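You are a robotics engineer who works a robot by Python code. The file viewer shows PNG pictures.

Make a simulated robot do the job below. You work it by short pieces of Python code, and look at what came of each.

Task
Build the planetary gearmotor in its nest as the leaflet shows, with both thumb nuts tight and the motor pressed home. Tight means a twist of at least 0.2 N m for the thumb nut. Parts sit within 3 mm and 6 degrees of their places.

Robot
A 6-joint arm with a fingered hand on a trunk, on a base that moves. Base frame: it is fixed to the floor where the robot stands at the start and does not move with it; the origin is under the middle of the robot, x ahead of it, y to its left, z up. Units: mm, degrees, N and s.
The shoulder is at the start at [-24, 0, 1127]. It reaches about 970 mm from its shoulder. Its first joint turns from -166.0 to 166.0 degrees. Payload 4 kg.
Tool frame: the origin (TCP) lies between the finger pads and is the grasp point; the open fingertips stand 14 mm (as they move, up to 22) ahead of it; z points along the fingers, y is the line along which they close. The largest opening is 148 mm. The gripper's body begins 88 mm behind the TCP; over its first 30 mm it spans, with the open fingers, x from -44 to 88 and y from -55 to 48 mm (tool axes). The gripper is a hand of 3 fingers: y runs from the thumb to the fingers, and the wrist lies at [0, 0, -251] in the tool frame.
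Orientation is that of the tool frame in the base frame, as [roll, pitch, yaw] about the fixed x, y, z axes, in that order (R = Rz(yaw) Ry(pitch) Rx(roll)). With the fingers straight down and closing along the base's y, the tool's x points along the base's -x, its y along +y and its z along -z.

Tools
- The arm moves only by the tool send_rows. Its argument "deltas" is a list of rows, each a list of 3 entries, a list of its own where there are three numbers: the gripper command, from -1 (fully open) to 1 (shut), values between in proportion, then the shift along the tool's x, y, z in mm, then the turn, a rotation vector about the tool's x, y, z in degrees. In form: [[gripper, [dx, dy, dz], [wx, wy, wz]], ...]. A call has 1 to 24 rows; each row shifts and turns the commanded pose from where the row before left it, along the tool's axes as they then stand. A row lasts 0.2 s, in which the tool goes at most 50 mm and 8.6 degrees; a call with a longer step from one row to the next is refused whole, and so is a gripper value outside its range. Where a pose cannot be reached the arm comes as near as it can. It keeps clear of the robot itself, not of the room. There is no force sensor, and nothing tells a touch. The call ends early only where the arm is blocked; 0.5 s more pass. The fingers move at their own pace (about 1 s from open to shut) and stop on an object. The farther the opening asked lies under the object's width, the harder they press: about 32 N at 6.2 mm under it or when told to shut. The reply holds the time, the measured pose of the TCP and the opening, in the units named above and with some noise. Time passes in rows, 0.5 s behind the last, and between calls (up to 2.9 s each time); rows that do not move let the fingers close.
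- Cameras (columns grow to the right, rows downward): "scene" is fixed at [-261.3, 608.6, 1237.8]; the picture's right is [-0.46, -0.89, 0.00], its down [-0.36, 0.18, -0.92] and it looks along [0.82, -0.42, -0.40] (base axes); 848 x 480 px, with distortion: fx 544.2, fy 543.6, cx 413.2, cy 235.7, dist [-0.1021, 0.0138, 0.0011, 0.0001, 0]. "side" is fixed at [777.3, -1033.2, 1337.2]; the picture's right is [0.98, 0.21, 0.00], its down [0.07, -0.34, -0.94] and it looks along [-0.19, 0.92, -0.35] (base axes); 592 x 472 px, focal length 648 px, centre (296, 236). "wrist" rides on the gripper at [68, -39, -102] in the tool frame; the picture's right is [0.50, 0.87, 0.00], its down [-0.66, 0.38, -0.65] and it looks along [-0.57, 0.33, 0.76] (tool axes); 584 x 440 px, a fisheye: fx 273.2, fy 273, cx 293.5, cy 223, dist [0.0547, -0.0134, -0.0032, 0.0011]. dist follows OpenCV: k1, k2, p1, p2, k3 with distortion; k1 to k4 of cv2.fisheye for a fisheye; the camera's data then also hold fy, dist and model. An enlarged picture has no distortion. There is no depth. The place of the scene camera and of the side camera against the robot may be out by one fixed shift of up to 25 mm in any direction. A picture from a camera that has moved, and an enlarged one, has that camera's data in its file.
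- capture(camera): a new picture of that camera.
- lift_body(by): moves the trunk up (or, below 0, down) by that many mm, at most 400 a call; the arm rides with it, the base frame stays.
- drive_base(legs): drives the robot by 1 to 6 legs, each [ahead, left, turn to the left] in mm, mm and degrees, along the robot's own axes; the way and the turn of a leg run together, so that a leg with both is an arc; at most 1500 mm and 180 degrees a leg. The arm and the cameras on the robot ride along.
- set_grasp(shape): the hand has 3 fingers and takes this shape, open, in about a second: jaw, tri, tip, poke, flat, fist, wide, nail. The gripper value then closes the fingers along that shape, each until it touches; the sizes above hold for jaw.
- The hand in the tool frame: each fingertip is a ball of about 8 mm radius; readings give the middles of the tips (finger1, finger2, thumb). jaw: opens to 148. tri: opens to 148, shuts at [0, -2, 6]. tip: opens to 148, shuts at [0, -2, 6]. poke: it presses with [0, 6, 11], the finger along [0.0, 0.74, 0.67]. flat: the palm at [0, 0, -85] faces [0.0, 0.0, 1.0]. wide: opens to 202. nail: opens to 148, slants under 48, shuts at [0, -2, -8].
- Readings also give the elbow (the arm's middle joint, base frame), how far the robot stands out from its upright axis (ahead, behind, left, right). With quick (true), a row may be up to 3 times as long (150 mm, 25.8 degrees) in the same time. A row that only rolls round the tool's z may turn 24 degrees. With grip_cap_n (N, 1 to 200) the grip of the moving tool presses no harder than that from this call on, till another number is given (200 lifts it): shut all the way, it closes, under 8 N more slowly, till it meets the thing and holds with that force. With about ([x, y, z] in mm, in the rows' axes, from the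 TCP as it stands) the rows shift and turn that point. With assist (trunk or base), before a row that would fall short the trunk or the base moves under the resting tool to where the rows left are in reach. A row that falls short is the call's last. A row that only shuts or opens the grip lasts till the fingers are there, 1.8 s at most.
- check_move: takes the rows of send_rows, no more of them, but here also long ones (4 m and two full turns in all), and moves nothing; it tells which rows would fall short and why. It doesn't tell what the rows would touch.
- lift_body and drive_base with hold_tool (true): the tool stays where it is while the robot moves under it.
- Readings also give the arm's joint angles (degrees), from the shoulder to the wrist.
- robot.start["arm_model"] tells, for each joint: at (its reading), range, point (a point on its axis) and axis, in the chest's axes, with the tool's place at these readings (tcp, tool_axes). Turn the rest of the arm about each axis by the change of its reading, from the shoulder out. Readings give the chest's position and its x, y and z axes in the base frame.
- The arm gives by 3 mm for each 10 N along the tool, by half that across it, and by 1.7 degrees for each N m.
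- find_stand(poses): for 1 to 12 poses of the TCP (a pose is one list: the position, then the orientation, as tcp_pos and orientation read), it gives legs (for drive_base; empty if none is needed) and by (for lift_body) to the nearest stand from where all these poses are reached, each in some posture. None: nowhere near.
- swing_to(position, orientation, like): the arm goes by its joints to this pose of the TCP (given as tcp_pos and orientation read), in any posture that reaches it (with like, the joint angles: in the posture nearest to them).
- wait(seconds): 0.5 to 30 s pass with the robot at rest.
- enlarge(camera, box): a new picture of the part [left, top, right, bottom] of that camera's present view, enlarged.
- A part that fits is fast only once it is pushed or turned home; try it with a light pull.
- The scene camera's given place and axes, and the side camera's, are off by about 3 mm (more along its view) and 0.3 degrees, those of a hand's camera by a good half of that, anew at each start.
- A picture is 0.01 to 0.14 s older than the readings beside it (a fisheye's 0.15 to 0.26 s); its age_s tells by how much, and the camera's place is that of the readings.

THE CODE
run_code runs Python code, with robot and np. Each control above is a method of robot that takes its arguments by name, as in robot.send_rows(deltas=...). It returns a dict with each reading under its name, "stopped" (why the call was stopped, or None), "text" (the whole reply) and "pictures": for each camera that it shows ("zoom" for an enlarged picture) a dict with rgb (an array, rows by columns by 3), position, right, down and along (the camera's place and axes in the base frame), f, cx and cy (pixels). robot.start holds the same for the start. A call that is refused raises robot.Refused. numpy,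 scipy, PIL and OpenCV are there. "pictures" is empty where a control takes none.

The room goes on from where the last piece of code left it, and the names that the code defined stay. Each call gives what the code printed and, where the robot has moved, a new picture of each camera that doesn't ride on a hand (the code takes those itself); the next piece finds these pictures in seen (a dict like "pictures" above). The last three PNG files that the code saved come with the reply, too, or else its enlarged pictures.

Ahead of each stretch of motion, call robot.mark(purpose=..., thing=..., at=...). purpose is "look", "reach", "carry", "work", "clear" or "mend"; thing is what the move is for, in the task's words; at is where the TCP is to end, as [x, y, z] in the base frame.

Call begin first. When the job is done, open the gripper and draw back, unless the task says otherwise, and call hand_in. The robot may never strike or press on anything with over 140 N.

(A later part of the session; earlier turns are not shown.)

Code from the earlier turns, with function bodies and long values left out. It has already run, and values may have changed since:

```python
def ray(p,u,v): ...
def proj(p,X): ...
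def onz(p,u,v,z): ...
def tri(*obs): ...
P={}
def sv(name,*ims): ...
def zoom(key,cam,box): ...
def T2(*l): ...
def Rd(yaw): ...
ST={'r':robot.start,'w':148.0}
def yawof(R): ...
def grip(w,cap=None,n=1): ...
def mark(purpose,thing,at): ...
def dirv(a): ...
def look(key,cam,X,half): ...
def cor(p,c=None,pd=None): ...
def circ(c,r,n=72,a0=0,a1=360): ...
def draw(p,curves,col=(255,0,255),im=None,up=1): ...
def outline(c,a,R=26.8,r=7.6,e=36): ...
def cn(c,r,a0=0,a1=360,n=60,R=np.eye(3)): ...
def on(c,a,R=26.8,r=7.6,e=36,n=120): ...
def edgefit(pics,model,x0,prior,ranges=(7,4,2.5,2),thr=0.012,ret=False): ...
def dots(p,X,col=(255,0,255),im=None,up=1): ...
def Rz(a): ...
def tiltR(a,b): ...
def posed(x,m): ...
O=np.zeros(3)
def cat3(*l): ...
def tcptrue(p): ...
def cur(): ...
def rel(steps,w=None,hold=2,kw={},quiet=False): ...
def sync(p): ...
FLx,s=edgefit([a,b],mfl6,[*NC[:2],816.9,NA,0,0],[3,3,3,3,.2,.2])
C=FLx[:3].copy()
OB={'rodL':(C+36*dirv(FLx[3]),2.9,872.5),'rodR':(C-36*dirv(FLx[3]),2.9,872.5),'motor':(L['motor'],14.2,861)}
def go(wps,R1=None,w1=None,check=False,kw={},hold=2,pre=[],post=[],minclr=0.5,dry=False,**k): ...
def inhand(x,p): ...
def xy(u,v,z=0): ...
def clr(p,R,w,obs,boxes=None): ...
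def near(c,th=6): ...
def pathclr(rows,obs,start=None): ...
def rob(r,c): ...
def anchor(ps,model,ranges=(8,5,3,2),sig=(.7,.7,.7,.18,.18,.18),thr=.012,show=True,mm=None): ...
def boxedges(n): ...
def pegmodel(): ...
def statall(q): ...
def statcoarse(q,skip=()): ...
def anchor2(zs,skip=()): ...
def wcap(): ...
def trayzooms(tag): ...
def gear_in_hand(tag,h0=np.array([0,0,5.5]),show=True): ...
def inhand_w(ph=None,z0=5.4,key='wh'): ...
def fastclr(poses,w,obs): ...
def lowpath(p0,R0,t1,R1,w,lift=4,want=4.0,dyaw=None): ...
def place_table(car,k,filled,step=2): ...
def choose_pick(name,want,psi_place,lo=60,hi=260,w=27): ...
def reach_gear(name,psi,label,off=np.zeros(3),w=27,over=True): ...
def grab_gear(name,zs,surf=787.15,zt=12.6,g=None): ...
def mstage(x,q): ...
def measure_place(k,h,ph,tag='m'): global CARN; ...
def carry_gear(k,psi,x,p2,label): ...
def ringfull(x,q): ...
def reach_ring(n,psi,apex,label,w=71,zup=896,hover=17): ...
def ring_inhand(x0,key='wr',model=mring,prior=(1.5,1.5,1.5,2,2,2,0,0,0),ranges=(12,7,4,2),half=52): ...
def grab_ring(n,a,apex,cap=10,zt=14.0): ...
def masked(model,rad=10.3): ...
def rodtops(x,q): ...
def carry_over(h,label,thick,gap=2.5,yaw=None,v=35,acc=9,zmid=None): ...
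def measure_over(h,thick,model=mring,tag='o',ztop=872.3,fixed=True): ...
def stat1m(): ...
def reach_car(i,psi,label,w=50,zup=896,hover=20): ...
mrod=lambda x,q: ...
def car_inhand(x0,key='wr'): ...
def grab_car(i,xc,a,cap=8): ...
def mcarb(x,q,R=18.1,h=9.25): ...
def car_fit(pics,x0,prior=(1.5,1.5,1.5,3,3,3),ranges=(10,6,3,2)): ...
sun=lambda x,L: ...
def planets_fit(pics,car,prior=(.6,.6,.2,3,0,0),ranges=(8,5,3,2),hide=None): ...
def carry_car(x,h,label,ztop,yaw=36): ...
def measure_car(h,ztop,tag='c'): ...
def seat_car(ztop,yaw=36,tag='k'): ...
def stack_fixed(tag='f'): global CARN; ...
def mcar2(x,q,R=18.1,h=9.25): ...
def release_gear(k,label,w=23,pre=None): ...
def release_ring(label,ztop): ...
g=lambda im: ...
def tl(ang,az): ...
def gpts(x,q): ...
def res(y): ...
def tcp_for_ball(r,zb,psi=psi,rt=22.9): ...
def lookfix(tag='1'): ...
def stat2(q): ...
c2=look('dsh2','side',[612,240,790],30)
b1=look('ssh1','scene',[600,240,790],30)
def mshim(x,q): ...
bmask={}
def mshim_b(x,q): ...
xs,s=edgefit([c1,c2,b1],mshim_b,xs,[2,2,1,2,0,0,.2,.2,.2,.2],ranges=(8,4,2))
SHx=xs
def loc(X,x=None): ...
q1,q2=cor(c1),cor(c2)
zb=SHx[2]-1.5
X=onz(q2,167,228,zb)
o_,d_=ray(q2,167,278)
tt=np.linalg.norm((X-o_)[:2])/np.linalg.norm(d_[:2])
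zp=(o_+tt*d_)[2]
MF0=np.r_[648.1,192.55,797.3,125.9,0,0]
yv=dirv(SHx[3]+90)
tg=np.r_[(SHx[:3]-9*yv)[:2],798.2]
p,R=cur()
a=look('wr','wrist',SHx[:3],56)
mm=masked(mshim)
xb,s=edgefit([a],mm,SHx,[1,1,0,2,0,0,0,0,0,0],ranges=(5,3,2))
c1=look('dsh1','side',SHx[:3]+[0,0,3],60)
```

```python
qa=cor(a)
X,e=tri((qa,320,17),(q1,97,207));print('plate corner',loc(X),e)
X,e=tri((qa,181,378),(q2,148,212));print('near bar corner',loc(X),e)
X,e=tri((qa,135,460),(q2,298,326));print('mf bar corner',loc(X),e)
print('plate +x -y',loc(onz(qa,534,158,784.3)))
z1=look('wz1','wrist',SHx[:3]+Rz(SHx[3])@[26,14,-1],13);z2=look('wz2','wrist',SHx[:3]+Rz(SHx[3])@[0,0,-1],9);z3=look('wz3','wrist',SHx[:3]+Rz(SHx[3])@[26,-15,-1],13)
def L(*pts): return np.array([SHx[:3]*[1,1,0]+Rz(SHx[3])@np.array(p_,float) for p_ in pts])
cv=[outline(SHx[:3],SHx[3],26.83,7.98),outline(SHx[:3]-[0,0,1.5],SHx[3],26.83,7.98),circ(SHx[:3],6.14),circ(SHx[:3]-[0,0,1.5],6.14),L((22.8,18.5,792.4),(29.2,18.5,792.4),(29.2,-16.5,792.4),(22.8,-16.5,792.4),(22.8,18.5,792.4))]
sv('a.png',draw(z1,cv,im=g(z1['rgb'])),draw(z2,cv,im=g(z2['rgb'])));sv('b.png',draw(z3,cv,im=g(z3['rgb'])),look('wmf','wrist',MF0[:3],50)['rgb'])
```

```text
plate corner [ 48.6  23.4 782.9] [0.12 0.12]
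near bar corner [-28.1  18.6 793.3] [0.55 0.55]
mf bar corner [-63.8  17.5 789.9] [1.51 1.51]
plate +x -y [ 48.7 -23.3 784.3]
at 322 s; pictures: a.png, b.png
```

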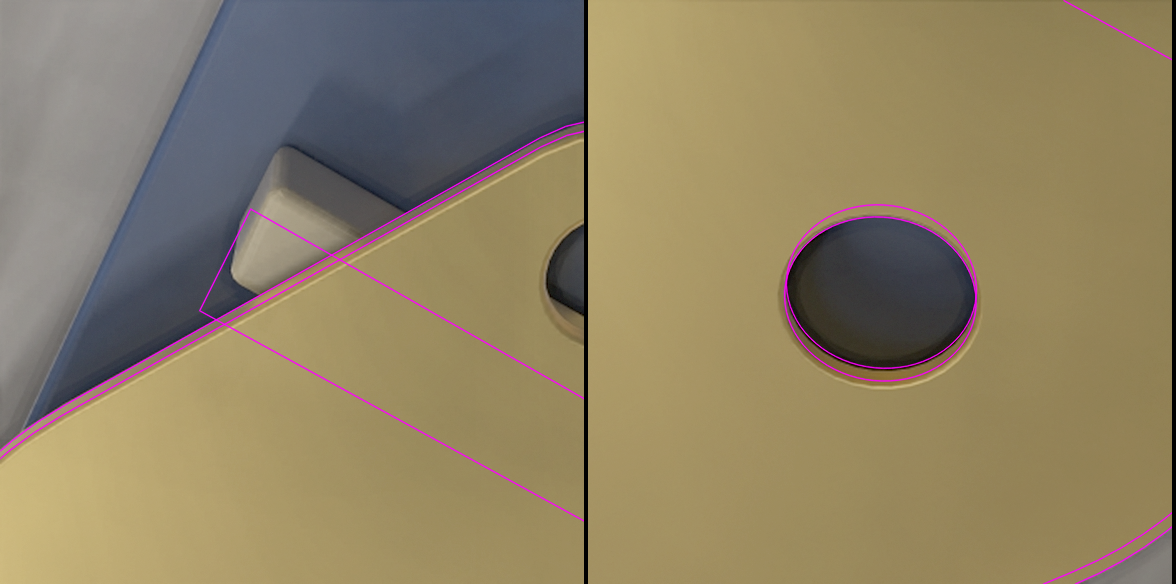

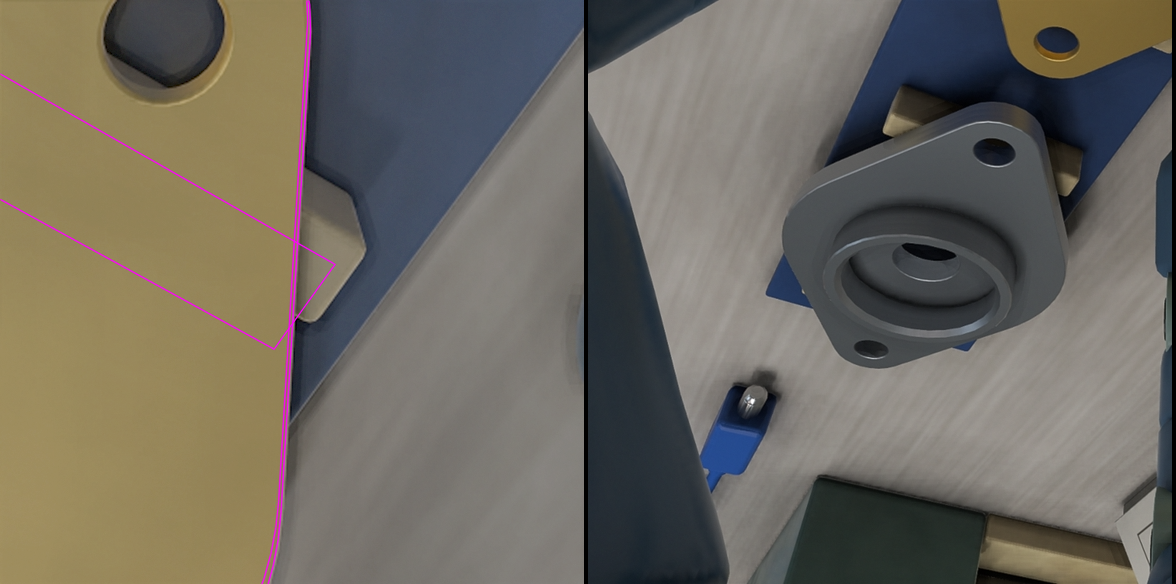

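```python
sync(a);p,R=cur();tg=np.r_[(SHx[:3]-9.5*yv)[:2],798.4];d=tg-p;print(d)
rel([(d[0],d[1],d[2]*.3),(0,0,d[2]*.42),(0,0,d[2]*.28),(0,0,0,0,73),(0,0,0,0,69.5),(0,0,0,0,66),(0,0,0,0,62.5)],hold=3,kw={'grip_cap_n':8})
wcap();a=look('wr','wrist',SHx[:3],60);ST['true']=tcptrue(a)
PLm=cat3(*[(L(*[(u_,v_,784) for u_ in np.linspace(*uu,14)] ),np.tile(Rz(SHx[3])@[0,np.sign(v_),0],(14,1))) for uu,v_ in(((34,48),23.4),((34,48),-23.4))])
x0=SHx.copy();x0[:3]-=5.5*yv
mm=masked(mshim);x,s=edgefit([a],mm,x0,[2,2,1.5,3,0,0,0,0,0,0],ranges=(16,8,4,2));print(loc(x[:3]),x[3],s,'in hand',inhand(x,a)[0])
c1=look('dsh1','side',SHx[:3]+[0,0,3],55);xf,s=edgefit([c1],masked(mshim),np.r_[x[:2],SHx[2],x[3:]],[2,2,0,2,0,0,0,0,0,0],ranges=(8,4,2));print('side',loc(xf[:3]),xf[3],s)
sv('a.png',dots(a,mm(x,cor(a))[0]),c1['rgb'])
```

```text
[  1.76  -0.26 -14.21]
t 324.2 cmd [598.87 278.1  798.4 ] 126.2 read-cmd [ 0.53  1.   -0.1 ] [-0.05 -0.09 -0.1 ] w 62.7 tips [[34.5, 20.0, 5.7], [-34.0, 19.8, 6.3], [-0.1, -40.0, 5.7]] q7 1.4
[  0.   -6.8 793.5] 126.39714810629003 (0.75, 0.3) in hand [ 0.48 -3.7   5.14]
side [  0.1  -6.1 793.9] 125.9298901001873 (0.9, 0.36)
at 324 s; pictures: scene, side, a.png
```

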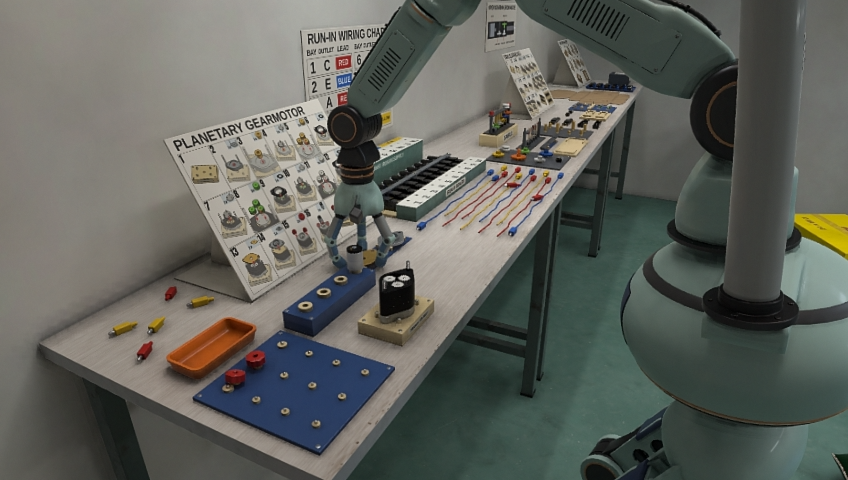

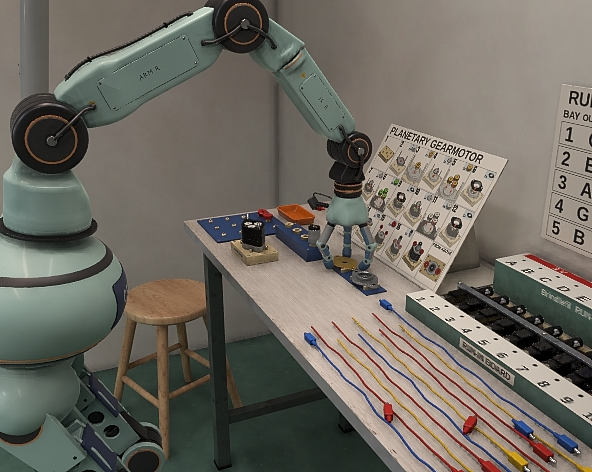

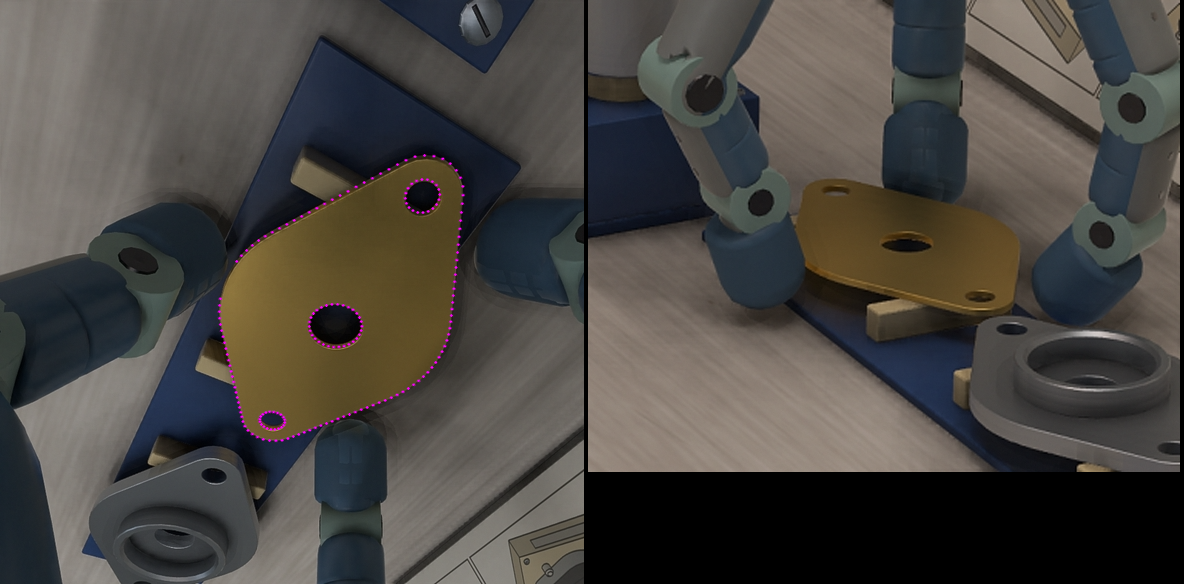

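```python
rel([(0,0,-.3)],hold=0,quiet=True)
grip(0,cap=6);ST['held']=57
rel([(0,0,1),(0,0,2),(0,0,3)],hold=2)
def shim_inhand(model,xs,z0=4.8,key='wr'):
    wcap();t,R=cur();a=look(key,'wrist',t+R@[0,-2,z0],52);ST['true']=t,R=tcptrue(a)
    x0=np.r_[t+R@[0,-2.2,z0],yawof(R),0,0,xs[6:]];mm=masked(model,rad=10.)
    x,s=edgefit([a],mm,x0,[1.5,1.5,1.5,2,2,2]+[0]*(len(x0)-6),ranges=(12,7,4,2));h=inhand(x,a)
    print('in hand',h[0],'tilt',x[4:6],'yaw',x[3],s);return a,x,h,mm
a,x,h,mm=shim_inhand(mshim,SHx)
c1=look('dsh1','side',x[:3],52);xf,s=edgefit([c1],masked(mshim),x,[1,1,1,1,1,1,0,0,0,0],ranges=(8,4,2));print('side',xf[:6],s)
sv('a.png',dots(a,mm(x,cor(a))[0]),c1['rgb'])
```

```text
t 325.6 cmd [598.87 278.1  798.1 ] 126.2 read-cmd [ 1.13  0.8  -0.3 ] [ 0.09 -0.11 -0.1 ] w 55.6 tips [[29.3, 17.7, 5.5], [-30.0, 18.2, 5.5], [-0.2, -34.8, 5.3]] q7 1.4
t 326.8 cmd [598.87 278.1  804.1 ] 126.2 read-cmd [ 0.83 -0.8   1.  ] [ 0.03 -0.03 -0.1 ] w 54.9 tips [[28.9, 17.1, 4.9], [-29.9, 17.2, 5.7], [0.0, -35.8, 6.2]] q7 1.3
in hand [ 0.45 -2.98  3.69] tilt [ 0.49 -0.51] yaw 127.20181498237704 (0.79, 0.33)
side [595.99 276.15 801.09 126.16   0.42  -0.59] (0.9, 0.25)
at 327 s; pictures: scene, side, a.png
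```

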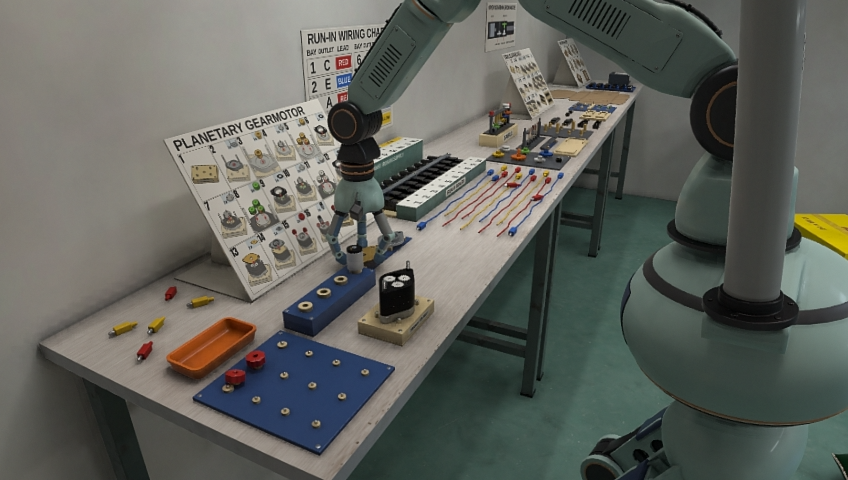

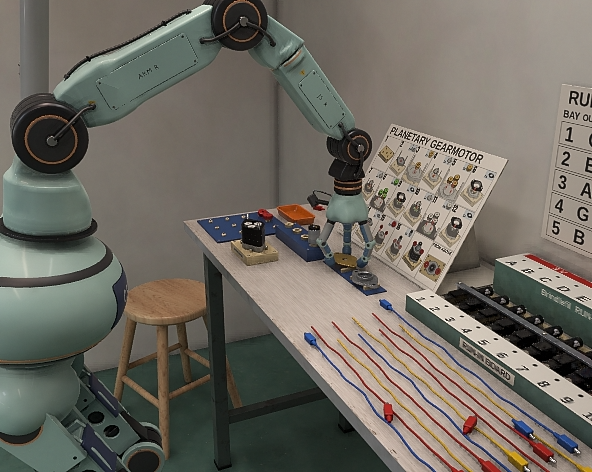

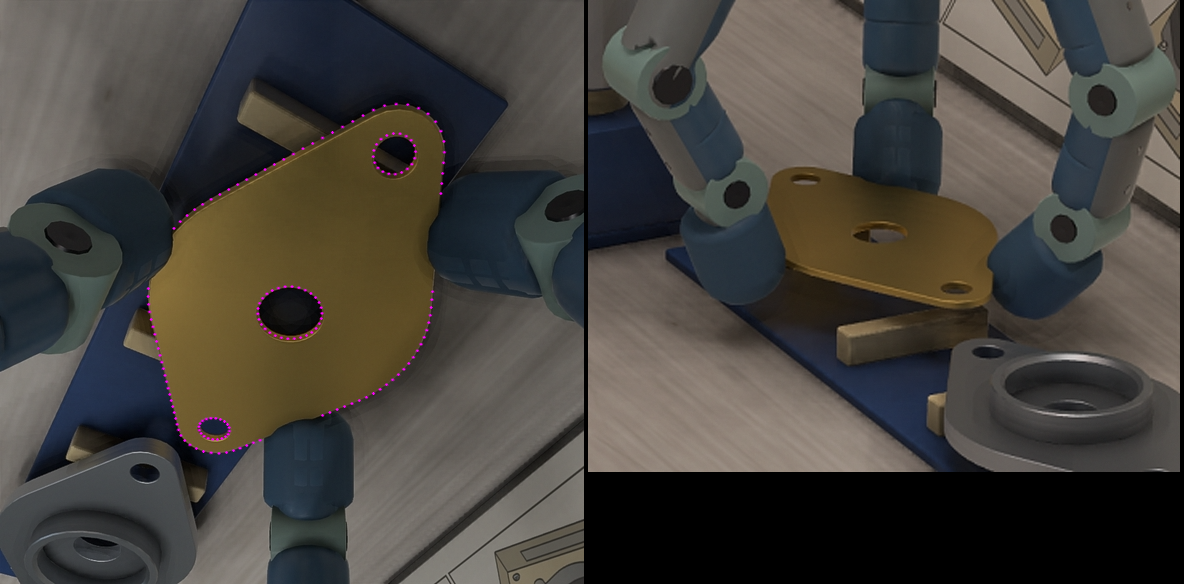

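```python
def sil(m,x,q,th):
    # the edge seen against the background: lower rim where the wall faces the camera
    X,N,T=m;f=((q['position']-X)*N).sum(1)>0;return X-np.outer(f*th,tiltR(x[4],x[5])[:,2]),N,T
def mshim2(x,q):
    hs=[cn([36,0,0],x[8],n=20),cn([-36,0,0],x[8],n=20),cn(O,x[9],n=30)]
    return sil(posed(x,cat3(on(O,0,x[6],x[7]),*[(a_,-b_) for a_,b_ in hs])),x,q,1.4)
mm=masked(mshim2,rad=10.);x,s=edgefit([a],mm,x,[1.5,1.5,1.5,2,2,2,0,0,0,0],ranges=(5,3,2));h=inhand(x,a);print(x[:6],s,h[0])
hh=(h[0],Rz(0)@h[1],SHx[6:])
t,R=tcptrue(a);hh=(h[0],R.T@tiltR(.4*x[4],.4*x[5])@Rz(x[3]),SHx[6:])
carry_over(hh,'brass shim',1.6,gap=3.5,v=24,acc=5,zmid=893)
xw,xf,h=measure_over(hh,1.6,model=mshim2)
```

```text
[597.3  275.68 800.99 126.97   0.38   0.  ] (0.99, 0.23) [ 0.09 -2.75  3.88]
clearance {'rodR': 3.3}
19 rows; t 330.7 cmd [383.21 308.21 881.27] 124.7 read-cmd [0.49 0.69 0.73] [ 0.23  0.14 -0.24] w 54.9 tips [[29.7, 15.7, 4.6], [-29.9, 17.2, 5.7], [0.0, -35.8, 6.2]] q7 27.9
anchor: n 132 in 0.73 true-cmd [ 0.88 -0.53  0.67] [ 0.11  0.01 -0.14]
wrist [381.05 306.03 878.02 124.91   0.32  -0.27] (0.97, 0.24) in hand [ 0.38 -3.43  3.92]
fixed [380.87 306.35 877.83 124.93   0.29  -0.76] (0.8, 0.38)
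w hole-rod [array([ 0.51, -0.41,  4.19]), array([-0.2 , -0.91,  4.05])]
f hole-rod [array([ 0.34, -0.1 ,  3.81]), array([-0.35, -0.59,  4.06])]
at 331 s; pictures: scene, side, a.png, b.png
```

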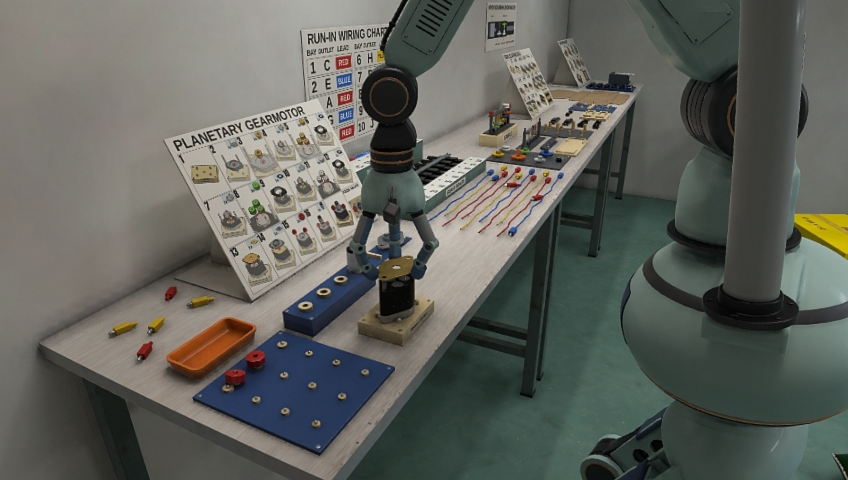

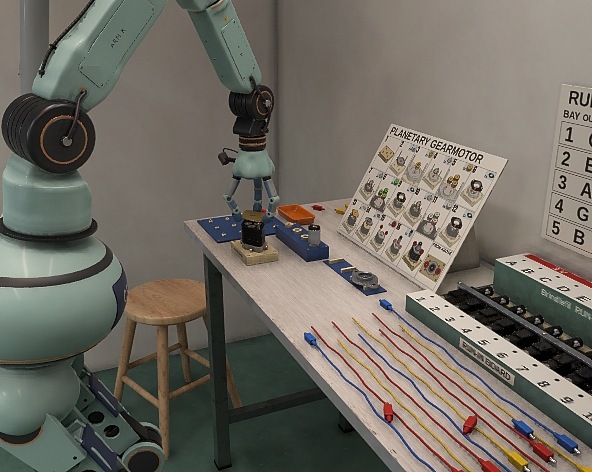

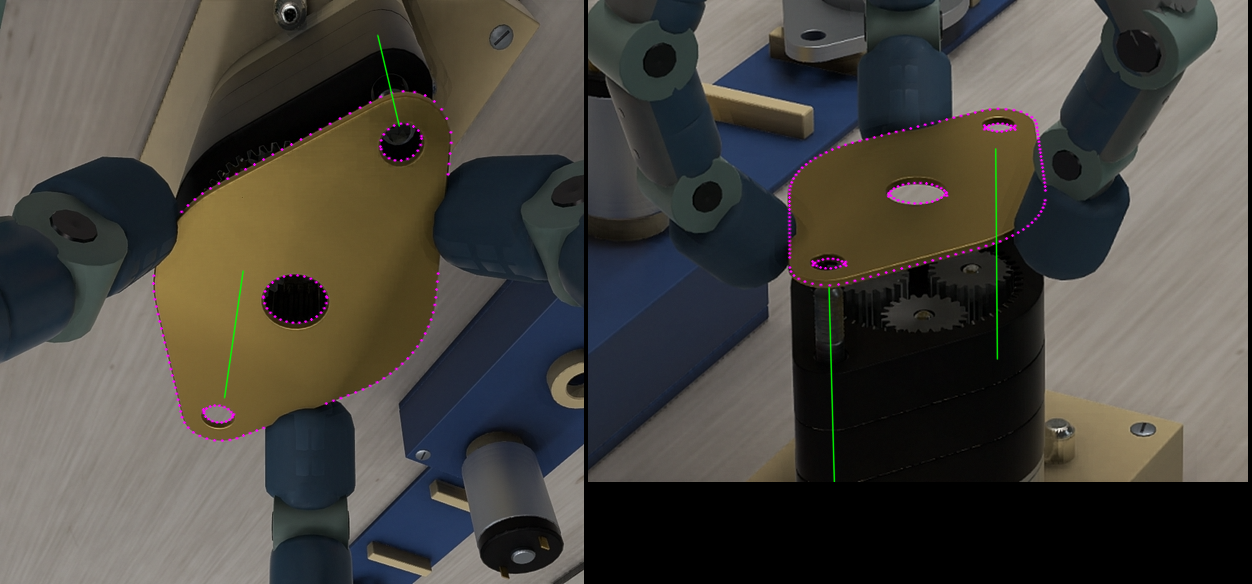

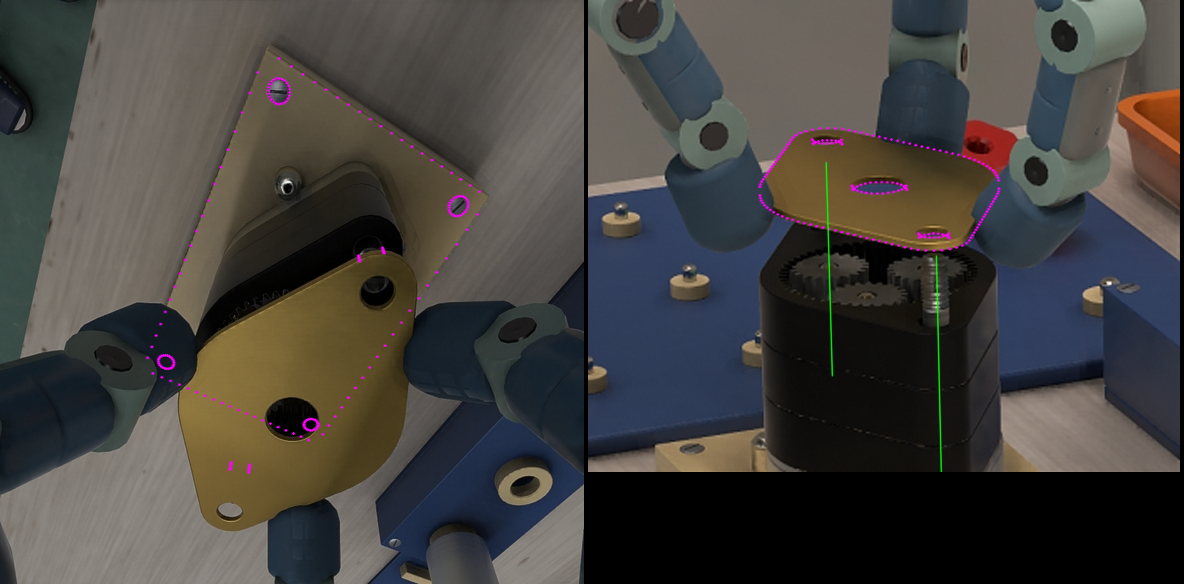

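```python
mark('carry','brass shim',cur()[0]+[0,.4,-17])
rel([(-.05,.35,-1.2,.7),(0,0,-2),(0,0,-1.5),(0,0,-1.7),(0,0,-2.5),(0,0,-3),(0,0,-2.6)])
hh=(h[0],h[1],SHx[6:]);xw,xf,h=measure_over(hh,1.6,model=mshim2)
```

```text
t 332.6 cmd [383.16 308.56 866.77] 125.4 read-cmd [-0.66 -0.36  0.13] [ 0.01  0.1  -0.14] w 54.9 tips [[29.7, 15.7, 4.6], [-29.9, 17.2, 5.7], [0.0, -35.8, 6.2]] q7 27.5
anchor: n 135 in 0.69 true-cmd [ 0.5  -1.41  0.79] [ 0.06 -0.1  -0.17]
wrist [380.57 305.55 863.77 125.44   0.34  -0.24] (0.84, 0.25) in hand [ 0.5  -3.45  3.79]
fixed [380.76 305.79 863.08 125.45   0.26  -0.64] (0.8, 0.44)
w hole-rod [array([ -0.24,  -1.08, -10.04]), array([ -0.4 ,  -1.2 , -10.22])]
f hole-rod [array([ -0.04,  -0.84, -10.92]), array([ -0.2 ,  -0.95, -10.72])]
at 333 s; pictures: scene, side, a.png, b.png
```

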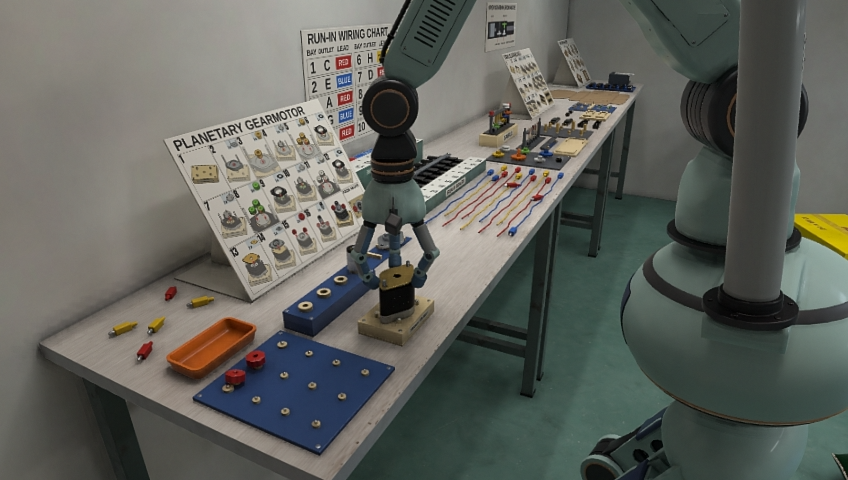

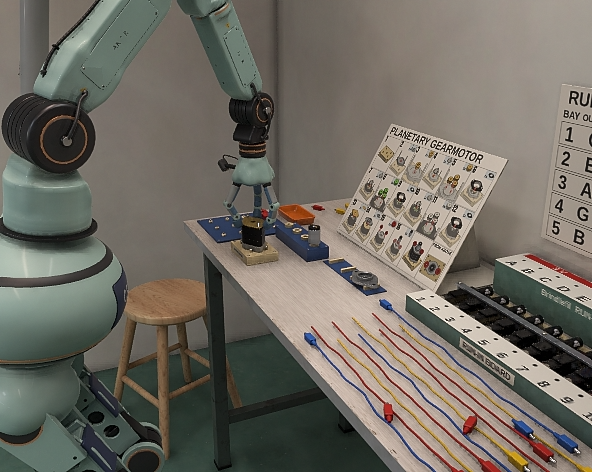

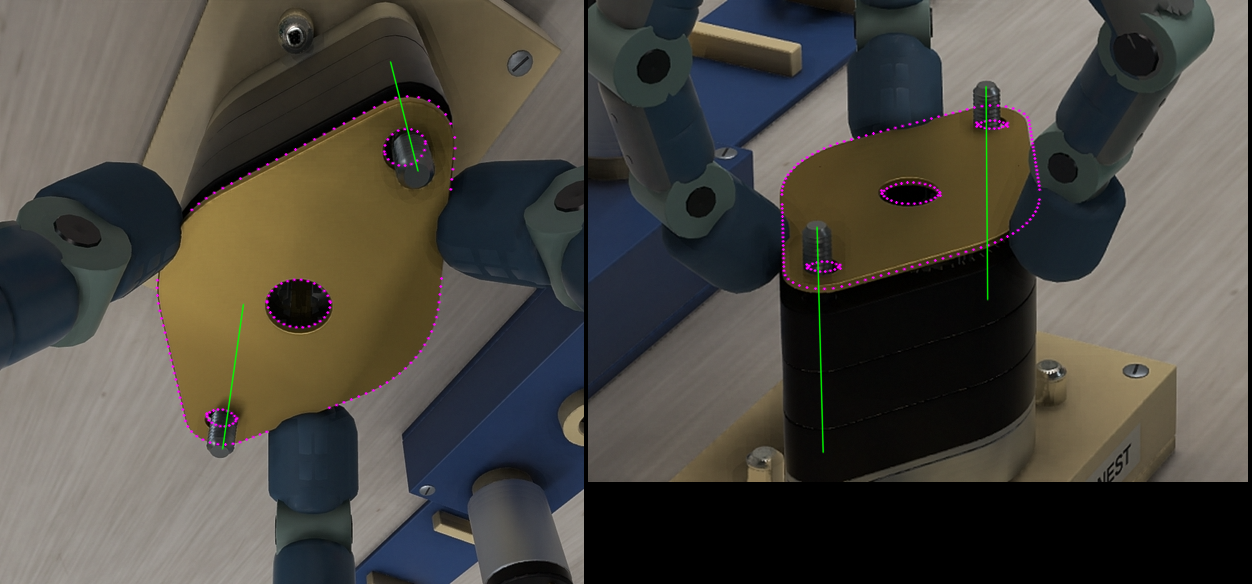

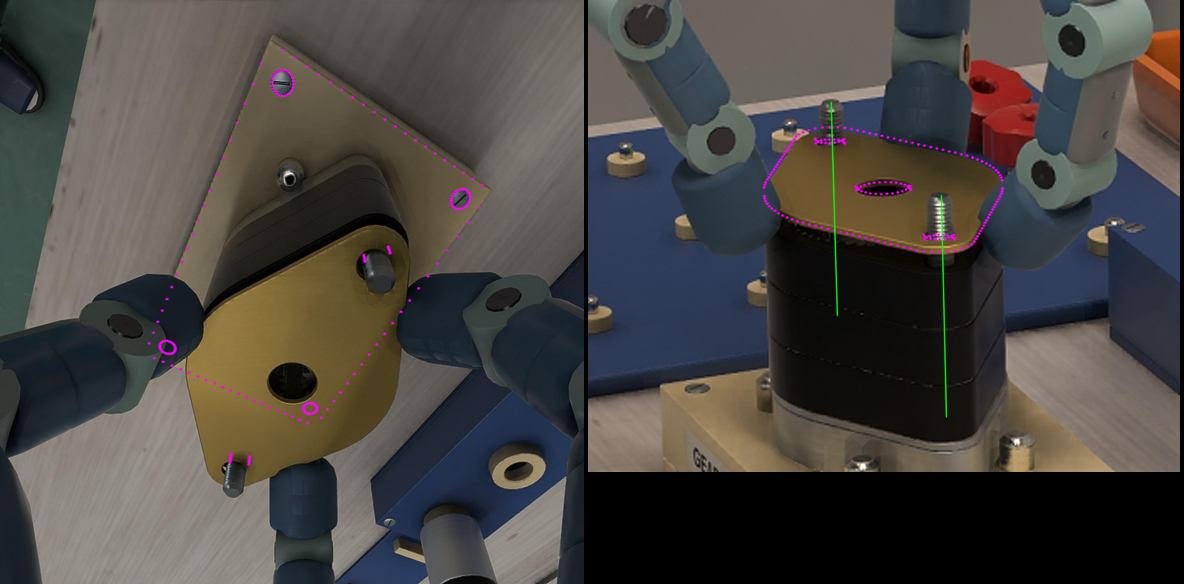

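```python
rel([(.15,.7,-1.3),(0,0,-1.6)],hold=0,quiet=True)
mark('clear','brass shim',cur()[0]+[0,0,16])
grip(66);ST['held']=0
rel([(0,0,4),(0,0,9)],hold=2)
wcap();a=look('wa','wrist',[*C[:2],846],78);anchor(a,stat2,ranges=(8,5,3,2));ST['true']=tcptrue(a)
aw=look('wb','wrist',[*C[:2],858],50);b=look('sb','scene',[*C[:2],850],48);c_=look('db','side',[*C[:2],850],50)
x0=np.r_[FLx[:2],858.3,FLx[3],0,0,SHx[6:]];mm=masked(mshim2)
SHn,s=edgefit([aw,b,c_],mm,x0,[1,1,1,1,1,1,0,0,0,0],ranges=(6,3,2));print(SHn,s)
sv('a.png',dots(aw,mm(SHn,cor(aw))[0]),dots(b,mm(SHn,cor(b))[0]))
def mmf(x,q):
    l=[on(O,0,26.8,7.8),cn([36,0,0],3.3,n=16),cn([-36,0,0],3.3,n=16),cn([0,0,x[6]],x[7],n=40),cn([0,0,x[6]],x[8],n=40)]
    return posed(x,cat3(*l))
c1=look('dmf','side',MF0[:3],50);b1=look('smf','scene',MF0[:3],50);wm=P['wmf']
MF,s=edgefit([c1,wm],mmf,np.r_[MF0,6,17.2,14.8],[2,2,1,2,0,0,1,1,1],ranges=(10,6,3,2));print(MF,s)
sv('b.png',dots(c1,mmf(MF,cor(c1))[0]),dots(wm,mmf(MF,cor(wm))[0]))
```

```text
t 334.6 cmd [383.31 309.26 863.87] 125.4 read-cmd [-0.01 -0.16  0.53] [ 0.01  0.1  -0.14] w 65.1 tips [[35.2, 20.3, 4.9], [-34.9, 19.8, 5.9], [0.3, -41.1, 6.0]] q7 27.6
t 335.5 cmd [383.31 309.26 876.87] 125.4 read-cmd [-0.61  0.64 -0.37] [ 0.01  0.1  -0.14] w 65.5 tips [[35.2, 20.3, 4.9], [-34.9, 19.8, 5.9], [0.3, -41.1, 6.0]] q7 27.3
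anchor: n 137 in 0.69 true-cmd [ 0.33 -0.33 -0.16] [ 0.06  0.02 -0.08]
[381.49 306.58 858.62 125.3    0.    -0.22  26.83   7.98   3.38   6.14] (0.63, 0.51)
[648.89 193.58 797.2  126.29   0.     0.     5.48  15.33  15.22] (0.77, 0.44)
at 336 s; pictures: scene, side, a.png, b.png
```

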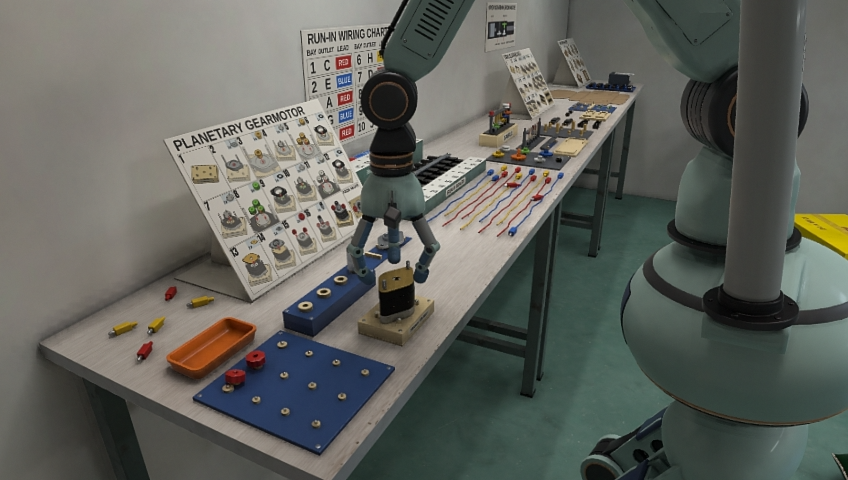

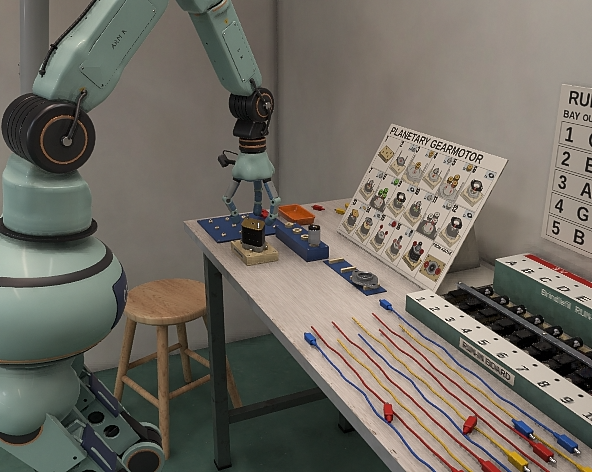

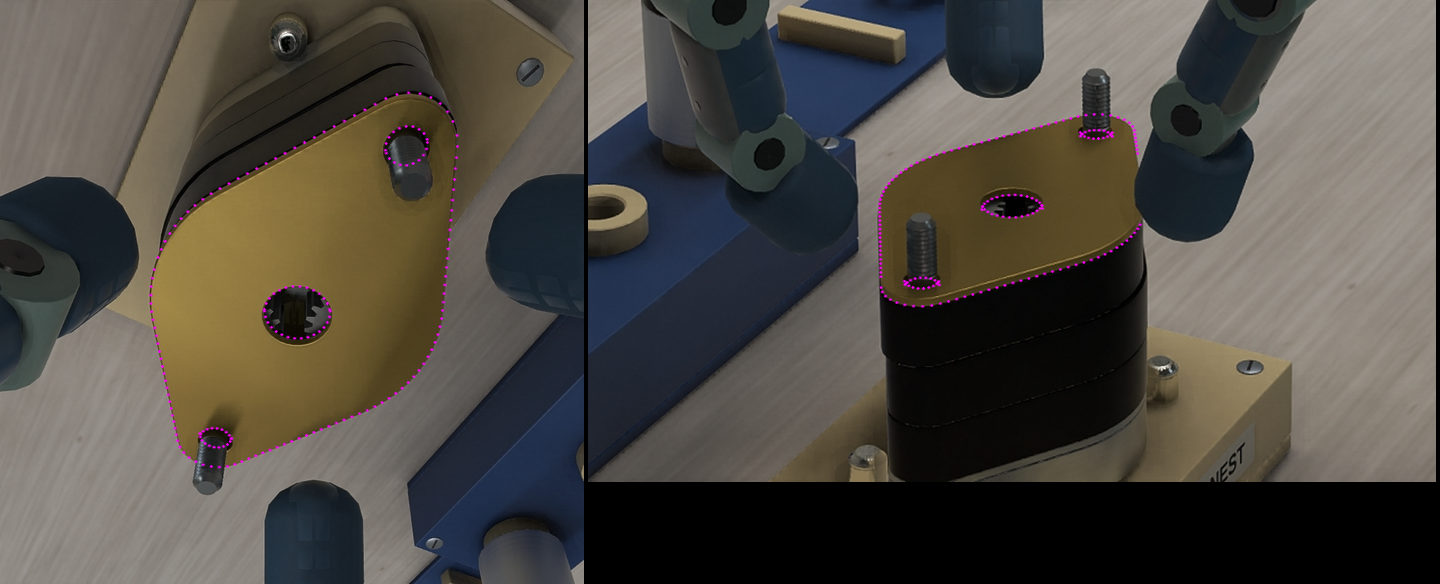

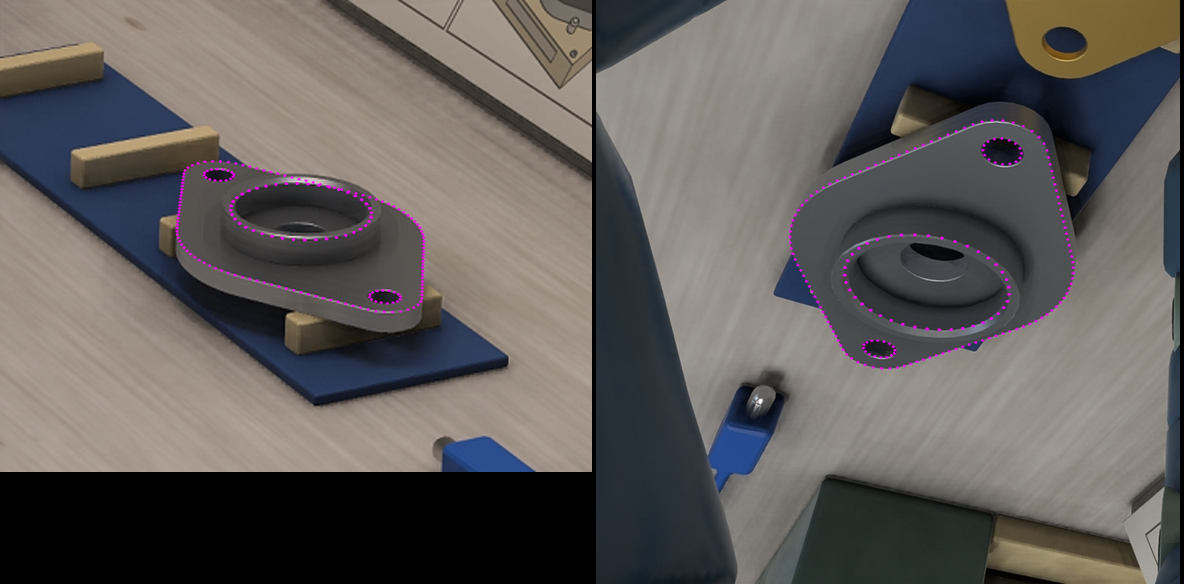

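```python
sync(a);OB['flange']=(C.copy(),27,859);OB.pop('mfl')
def mmf(x,q):
    az=np.degrees(np.arctan2(*(q['position']-x[:3])[1::-1]))-x[3]
    l=[on(O,0,26.7,7.7),cn([36,0,0],3.3,n=16),cn([-36,0,0],3.3,n=16),cn([0,0,x[6]-.2],x[7],n=40),cn([0,0,x[6]],x[8],n=40)]
    return posed(x,cat3(*l))
MF=np.r_[MF[:6],5.9,17.0,15.1]
yv=dirv(MF[3]+90);tg=np.r_[(MF[:3]-9.3*yv)[:2],800.2];p,R=cur()
mark('reach','motor flange',tg)
go([np.r_[p[:2],898],np.r_[tg[:2],872],tg+[0,0,17]],Rd(126.2),77,rad=[14,35],rs=(22,25),ws=(22,25),vslow=((0,50),(12,10)),check=True,minclr=2)
wcap();a=look('wr','wrist',MF[:3],56);ST['true']=tcptrue(a)
mm=masked(mmf);anchor(a,lambda q:mm(MF,q),ranges=(14,8,4,2),sig=(1,1,1,.18,.18,.18))
c1=look('dmf','side',MF[:3],52)
xb,s=edgefit([a,c1],mm,MF,[1,1,0,2,0,0,.5,.5,.5],ranges=(5,3,2));print(xb,s)
sv('a.png',dots(a,mm(xb,cor(a))[0]),dots(c1,mm(xb,cor(c1))[0]))
b0=look('sf','scene',[*C[:2],845],48);c0=look('df','side',[*C[:2],845],50);sv('b.png',g(b0['rgb']),g(c0['rgb']))
```

```text
clearance {}
14 rows; t 338.5 cmd [656.39 199.08 817.21] 126.2 read-cmd [-0.09  0.22 -1.01] [ 0.2 -0.1  0.2] w 75.8 tips [[39.0, 22.9, 5.4], [-39.5, 23.1, 6.1], [0.2, -45.9, 6.0]] q7 -10.3
anchor: n 205 in 0.69 true-cmd [-0.43 -0.56 -0.71] [ 0.03 -0.11  0.33]
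[648.86 193.65 797.2  126.17   0.     0.     5.92  16.38  14.45] (0.74, 0.46)
at 339 s; pictures: scene, side, a.png, b.png
```

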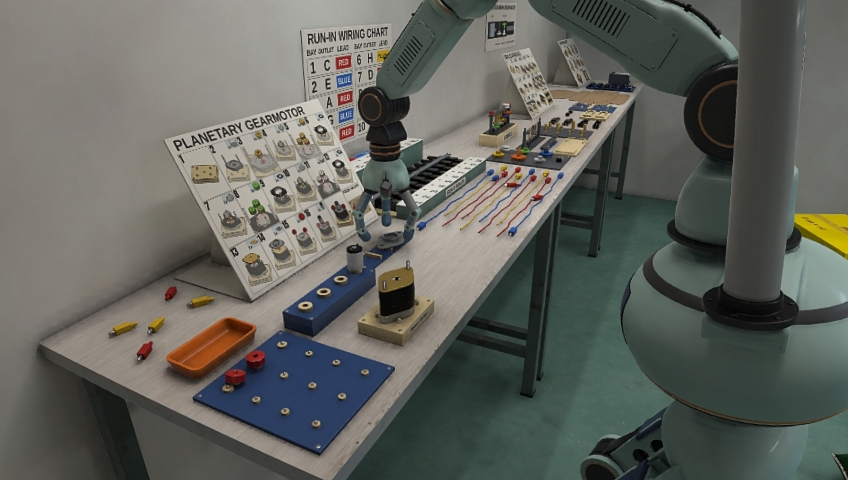

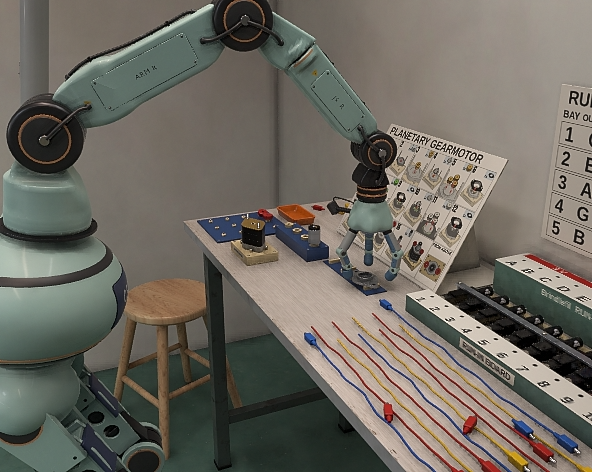

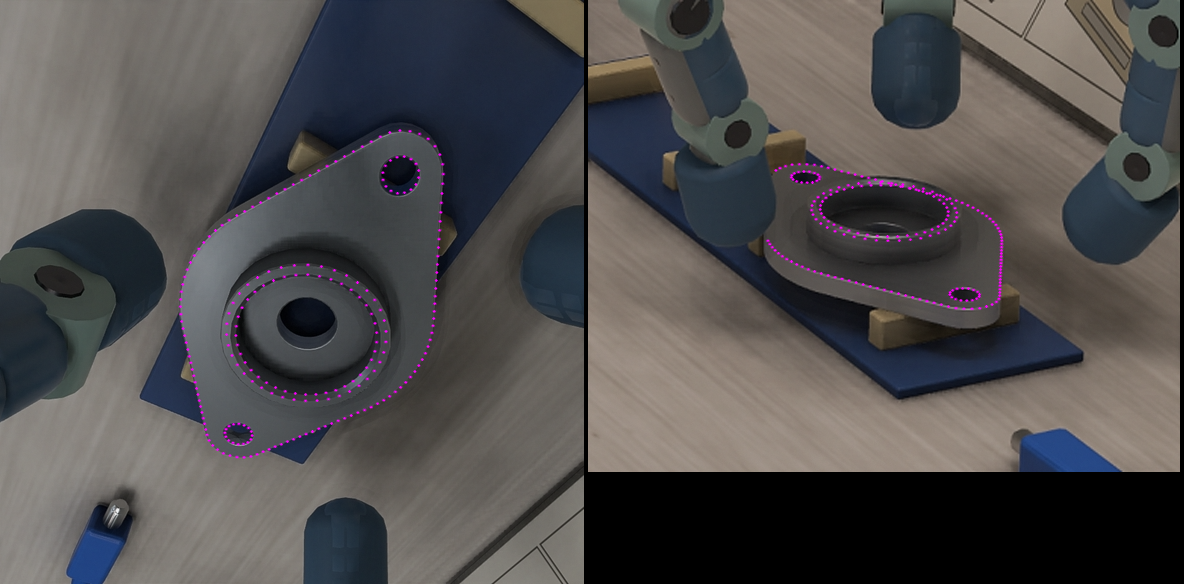

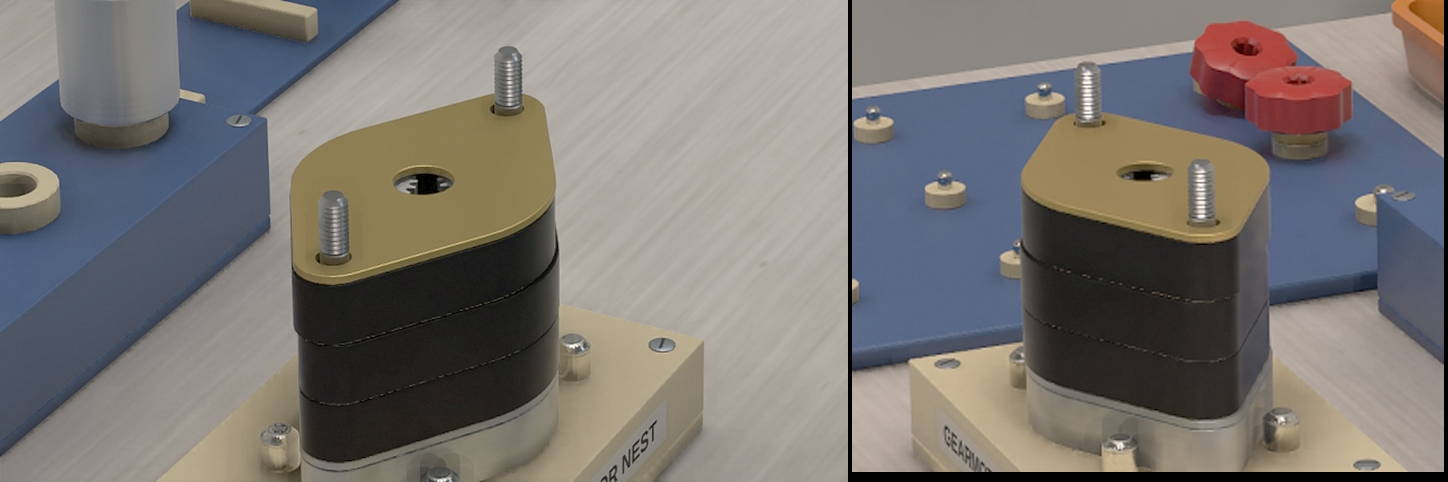

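```python
import inspect
print(ST.keys()); print(cur()); print(MF)
```

```text
dict_keys(['r', 'w', 'wv', 'goal', 'cmd', 'held', 'filled', 'true', 'z0', 'z1'])
(array([656.39, 199.08, 817.21]), array([[-0.59,  0.81,  0.  ],
       [ 0.81,  0.59, -0.  ],
       [-0.  , -0.  , -1.  ]]))
[648.89 193.58 797.2  126.29   0.     0.     5.9   17.    15.1 ]
at 339 s; pictures: none, as the robot has not moved
```

```python
sync(a); yv=dirv(MF[3]+90); tg=np.r_[(MF[:3]-9.3*yv)[:2],800.2]; p,R=cur(); d=tg-p; print(p,d,yawof(R), ST['w'])
lf=zoom('lf','scene',[160,95,390,305])
sv('a.png',g(a['rgb']) if False else dots(a,mmf(MF,cor(a))[0]))
```

```text
[655.95 198.52 816.5 ] [  0.43   0.56 -16.3 ] 126.52638929952532 77
at 339 s; pictures: a.png
```

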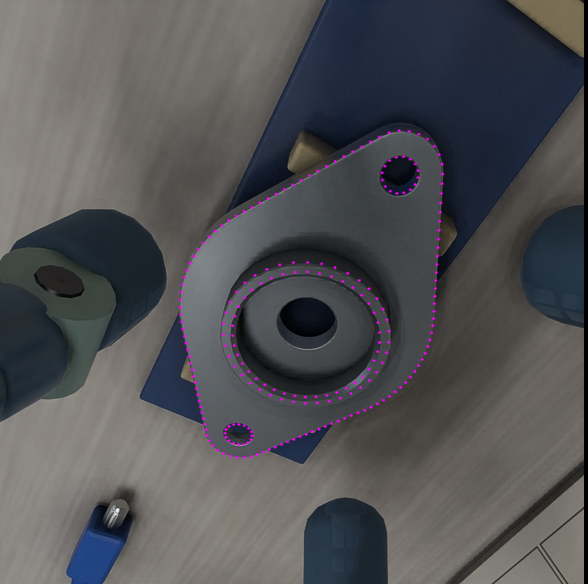

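```python
sv('a.png',lf['rgb']); print(lf['rgb'].shape)
sc=robot.capture(camera='scene')['pictures']['scene']; sv('b.png',sc['rgb'])
```

```text
(482, 848, 3)
at 339 s; pictures: a.png, b.png
```

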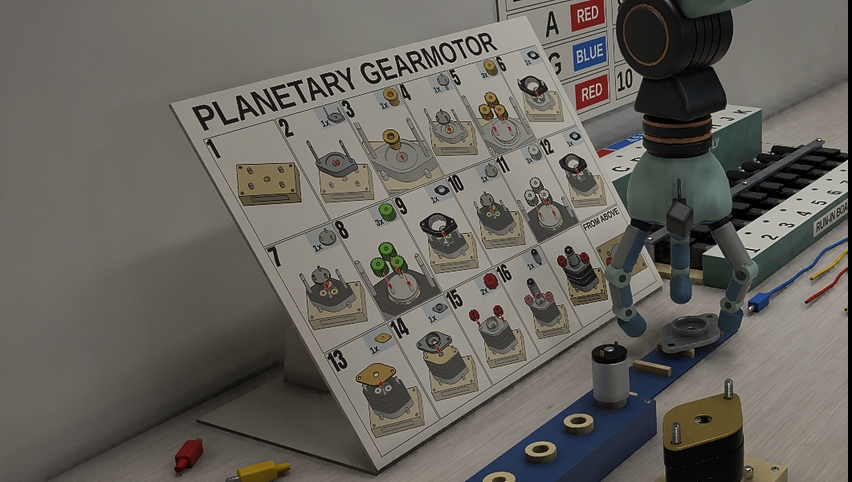

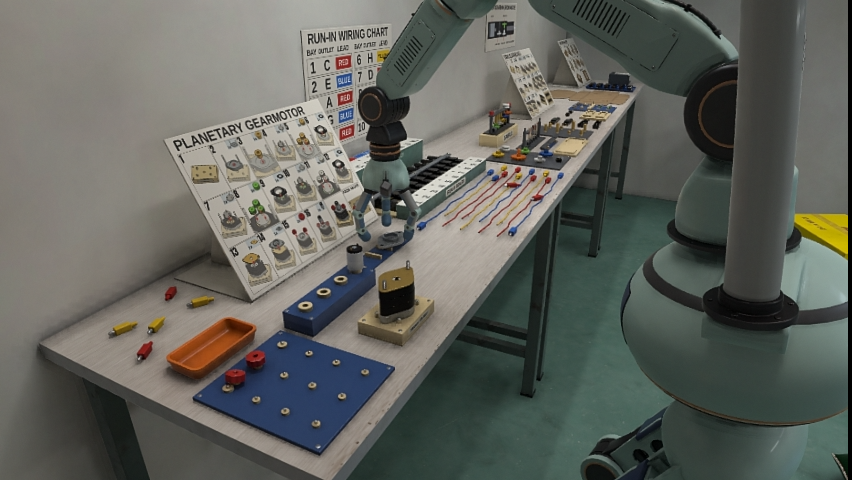

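```python
mark('reach','motor flange',tg)
rel([(*(d*[.6,.6,.4]),-0.2,77),(*(d*[.4,.4,.37]),0,77),(0,0,d[2]*.18,0,77),(0,0,d[2]*.05,0,73),(0,0,0,0,69.5),(0,0,0,0,66),(0,0,0,0,62.5)],hold=2)
wcap();a=look('wr','wrist',MF[:3],55);b=look('sb','scene',MF[:3],55);c_=look('db','side',MF[:3],60)
sv('a.png',a['rgb'],b['rgb'][:,100:760]);sv('b.png',c_['rgb'])
```

```text
t 340.8 cmd [656.39 199.08 800.2 ] 126.3 read-cmd [0.41 1.92 1.2 ] [ 0.17  0.01 -0.43] w 62.5 tips [[33.6, 20.0, 6.4], [-33.9, 20.2, 5.3], [-0.2, -39.0, 6.9]] q7 -9.8
at 341 s; pictures: scene, side, a.png, b.png
```

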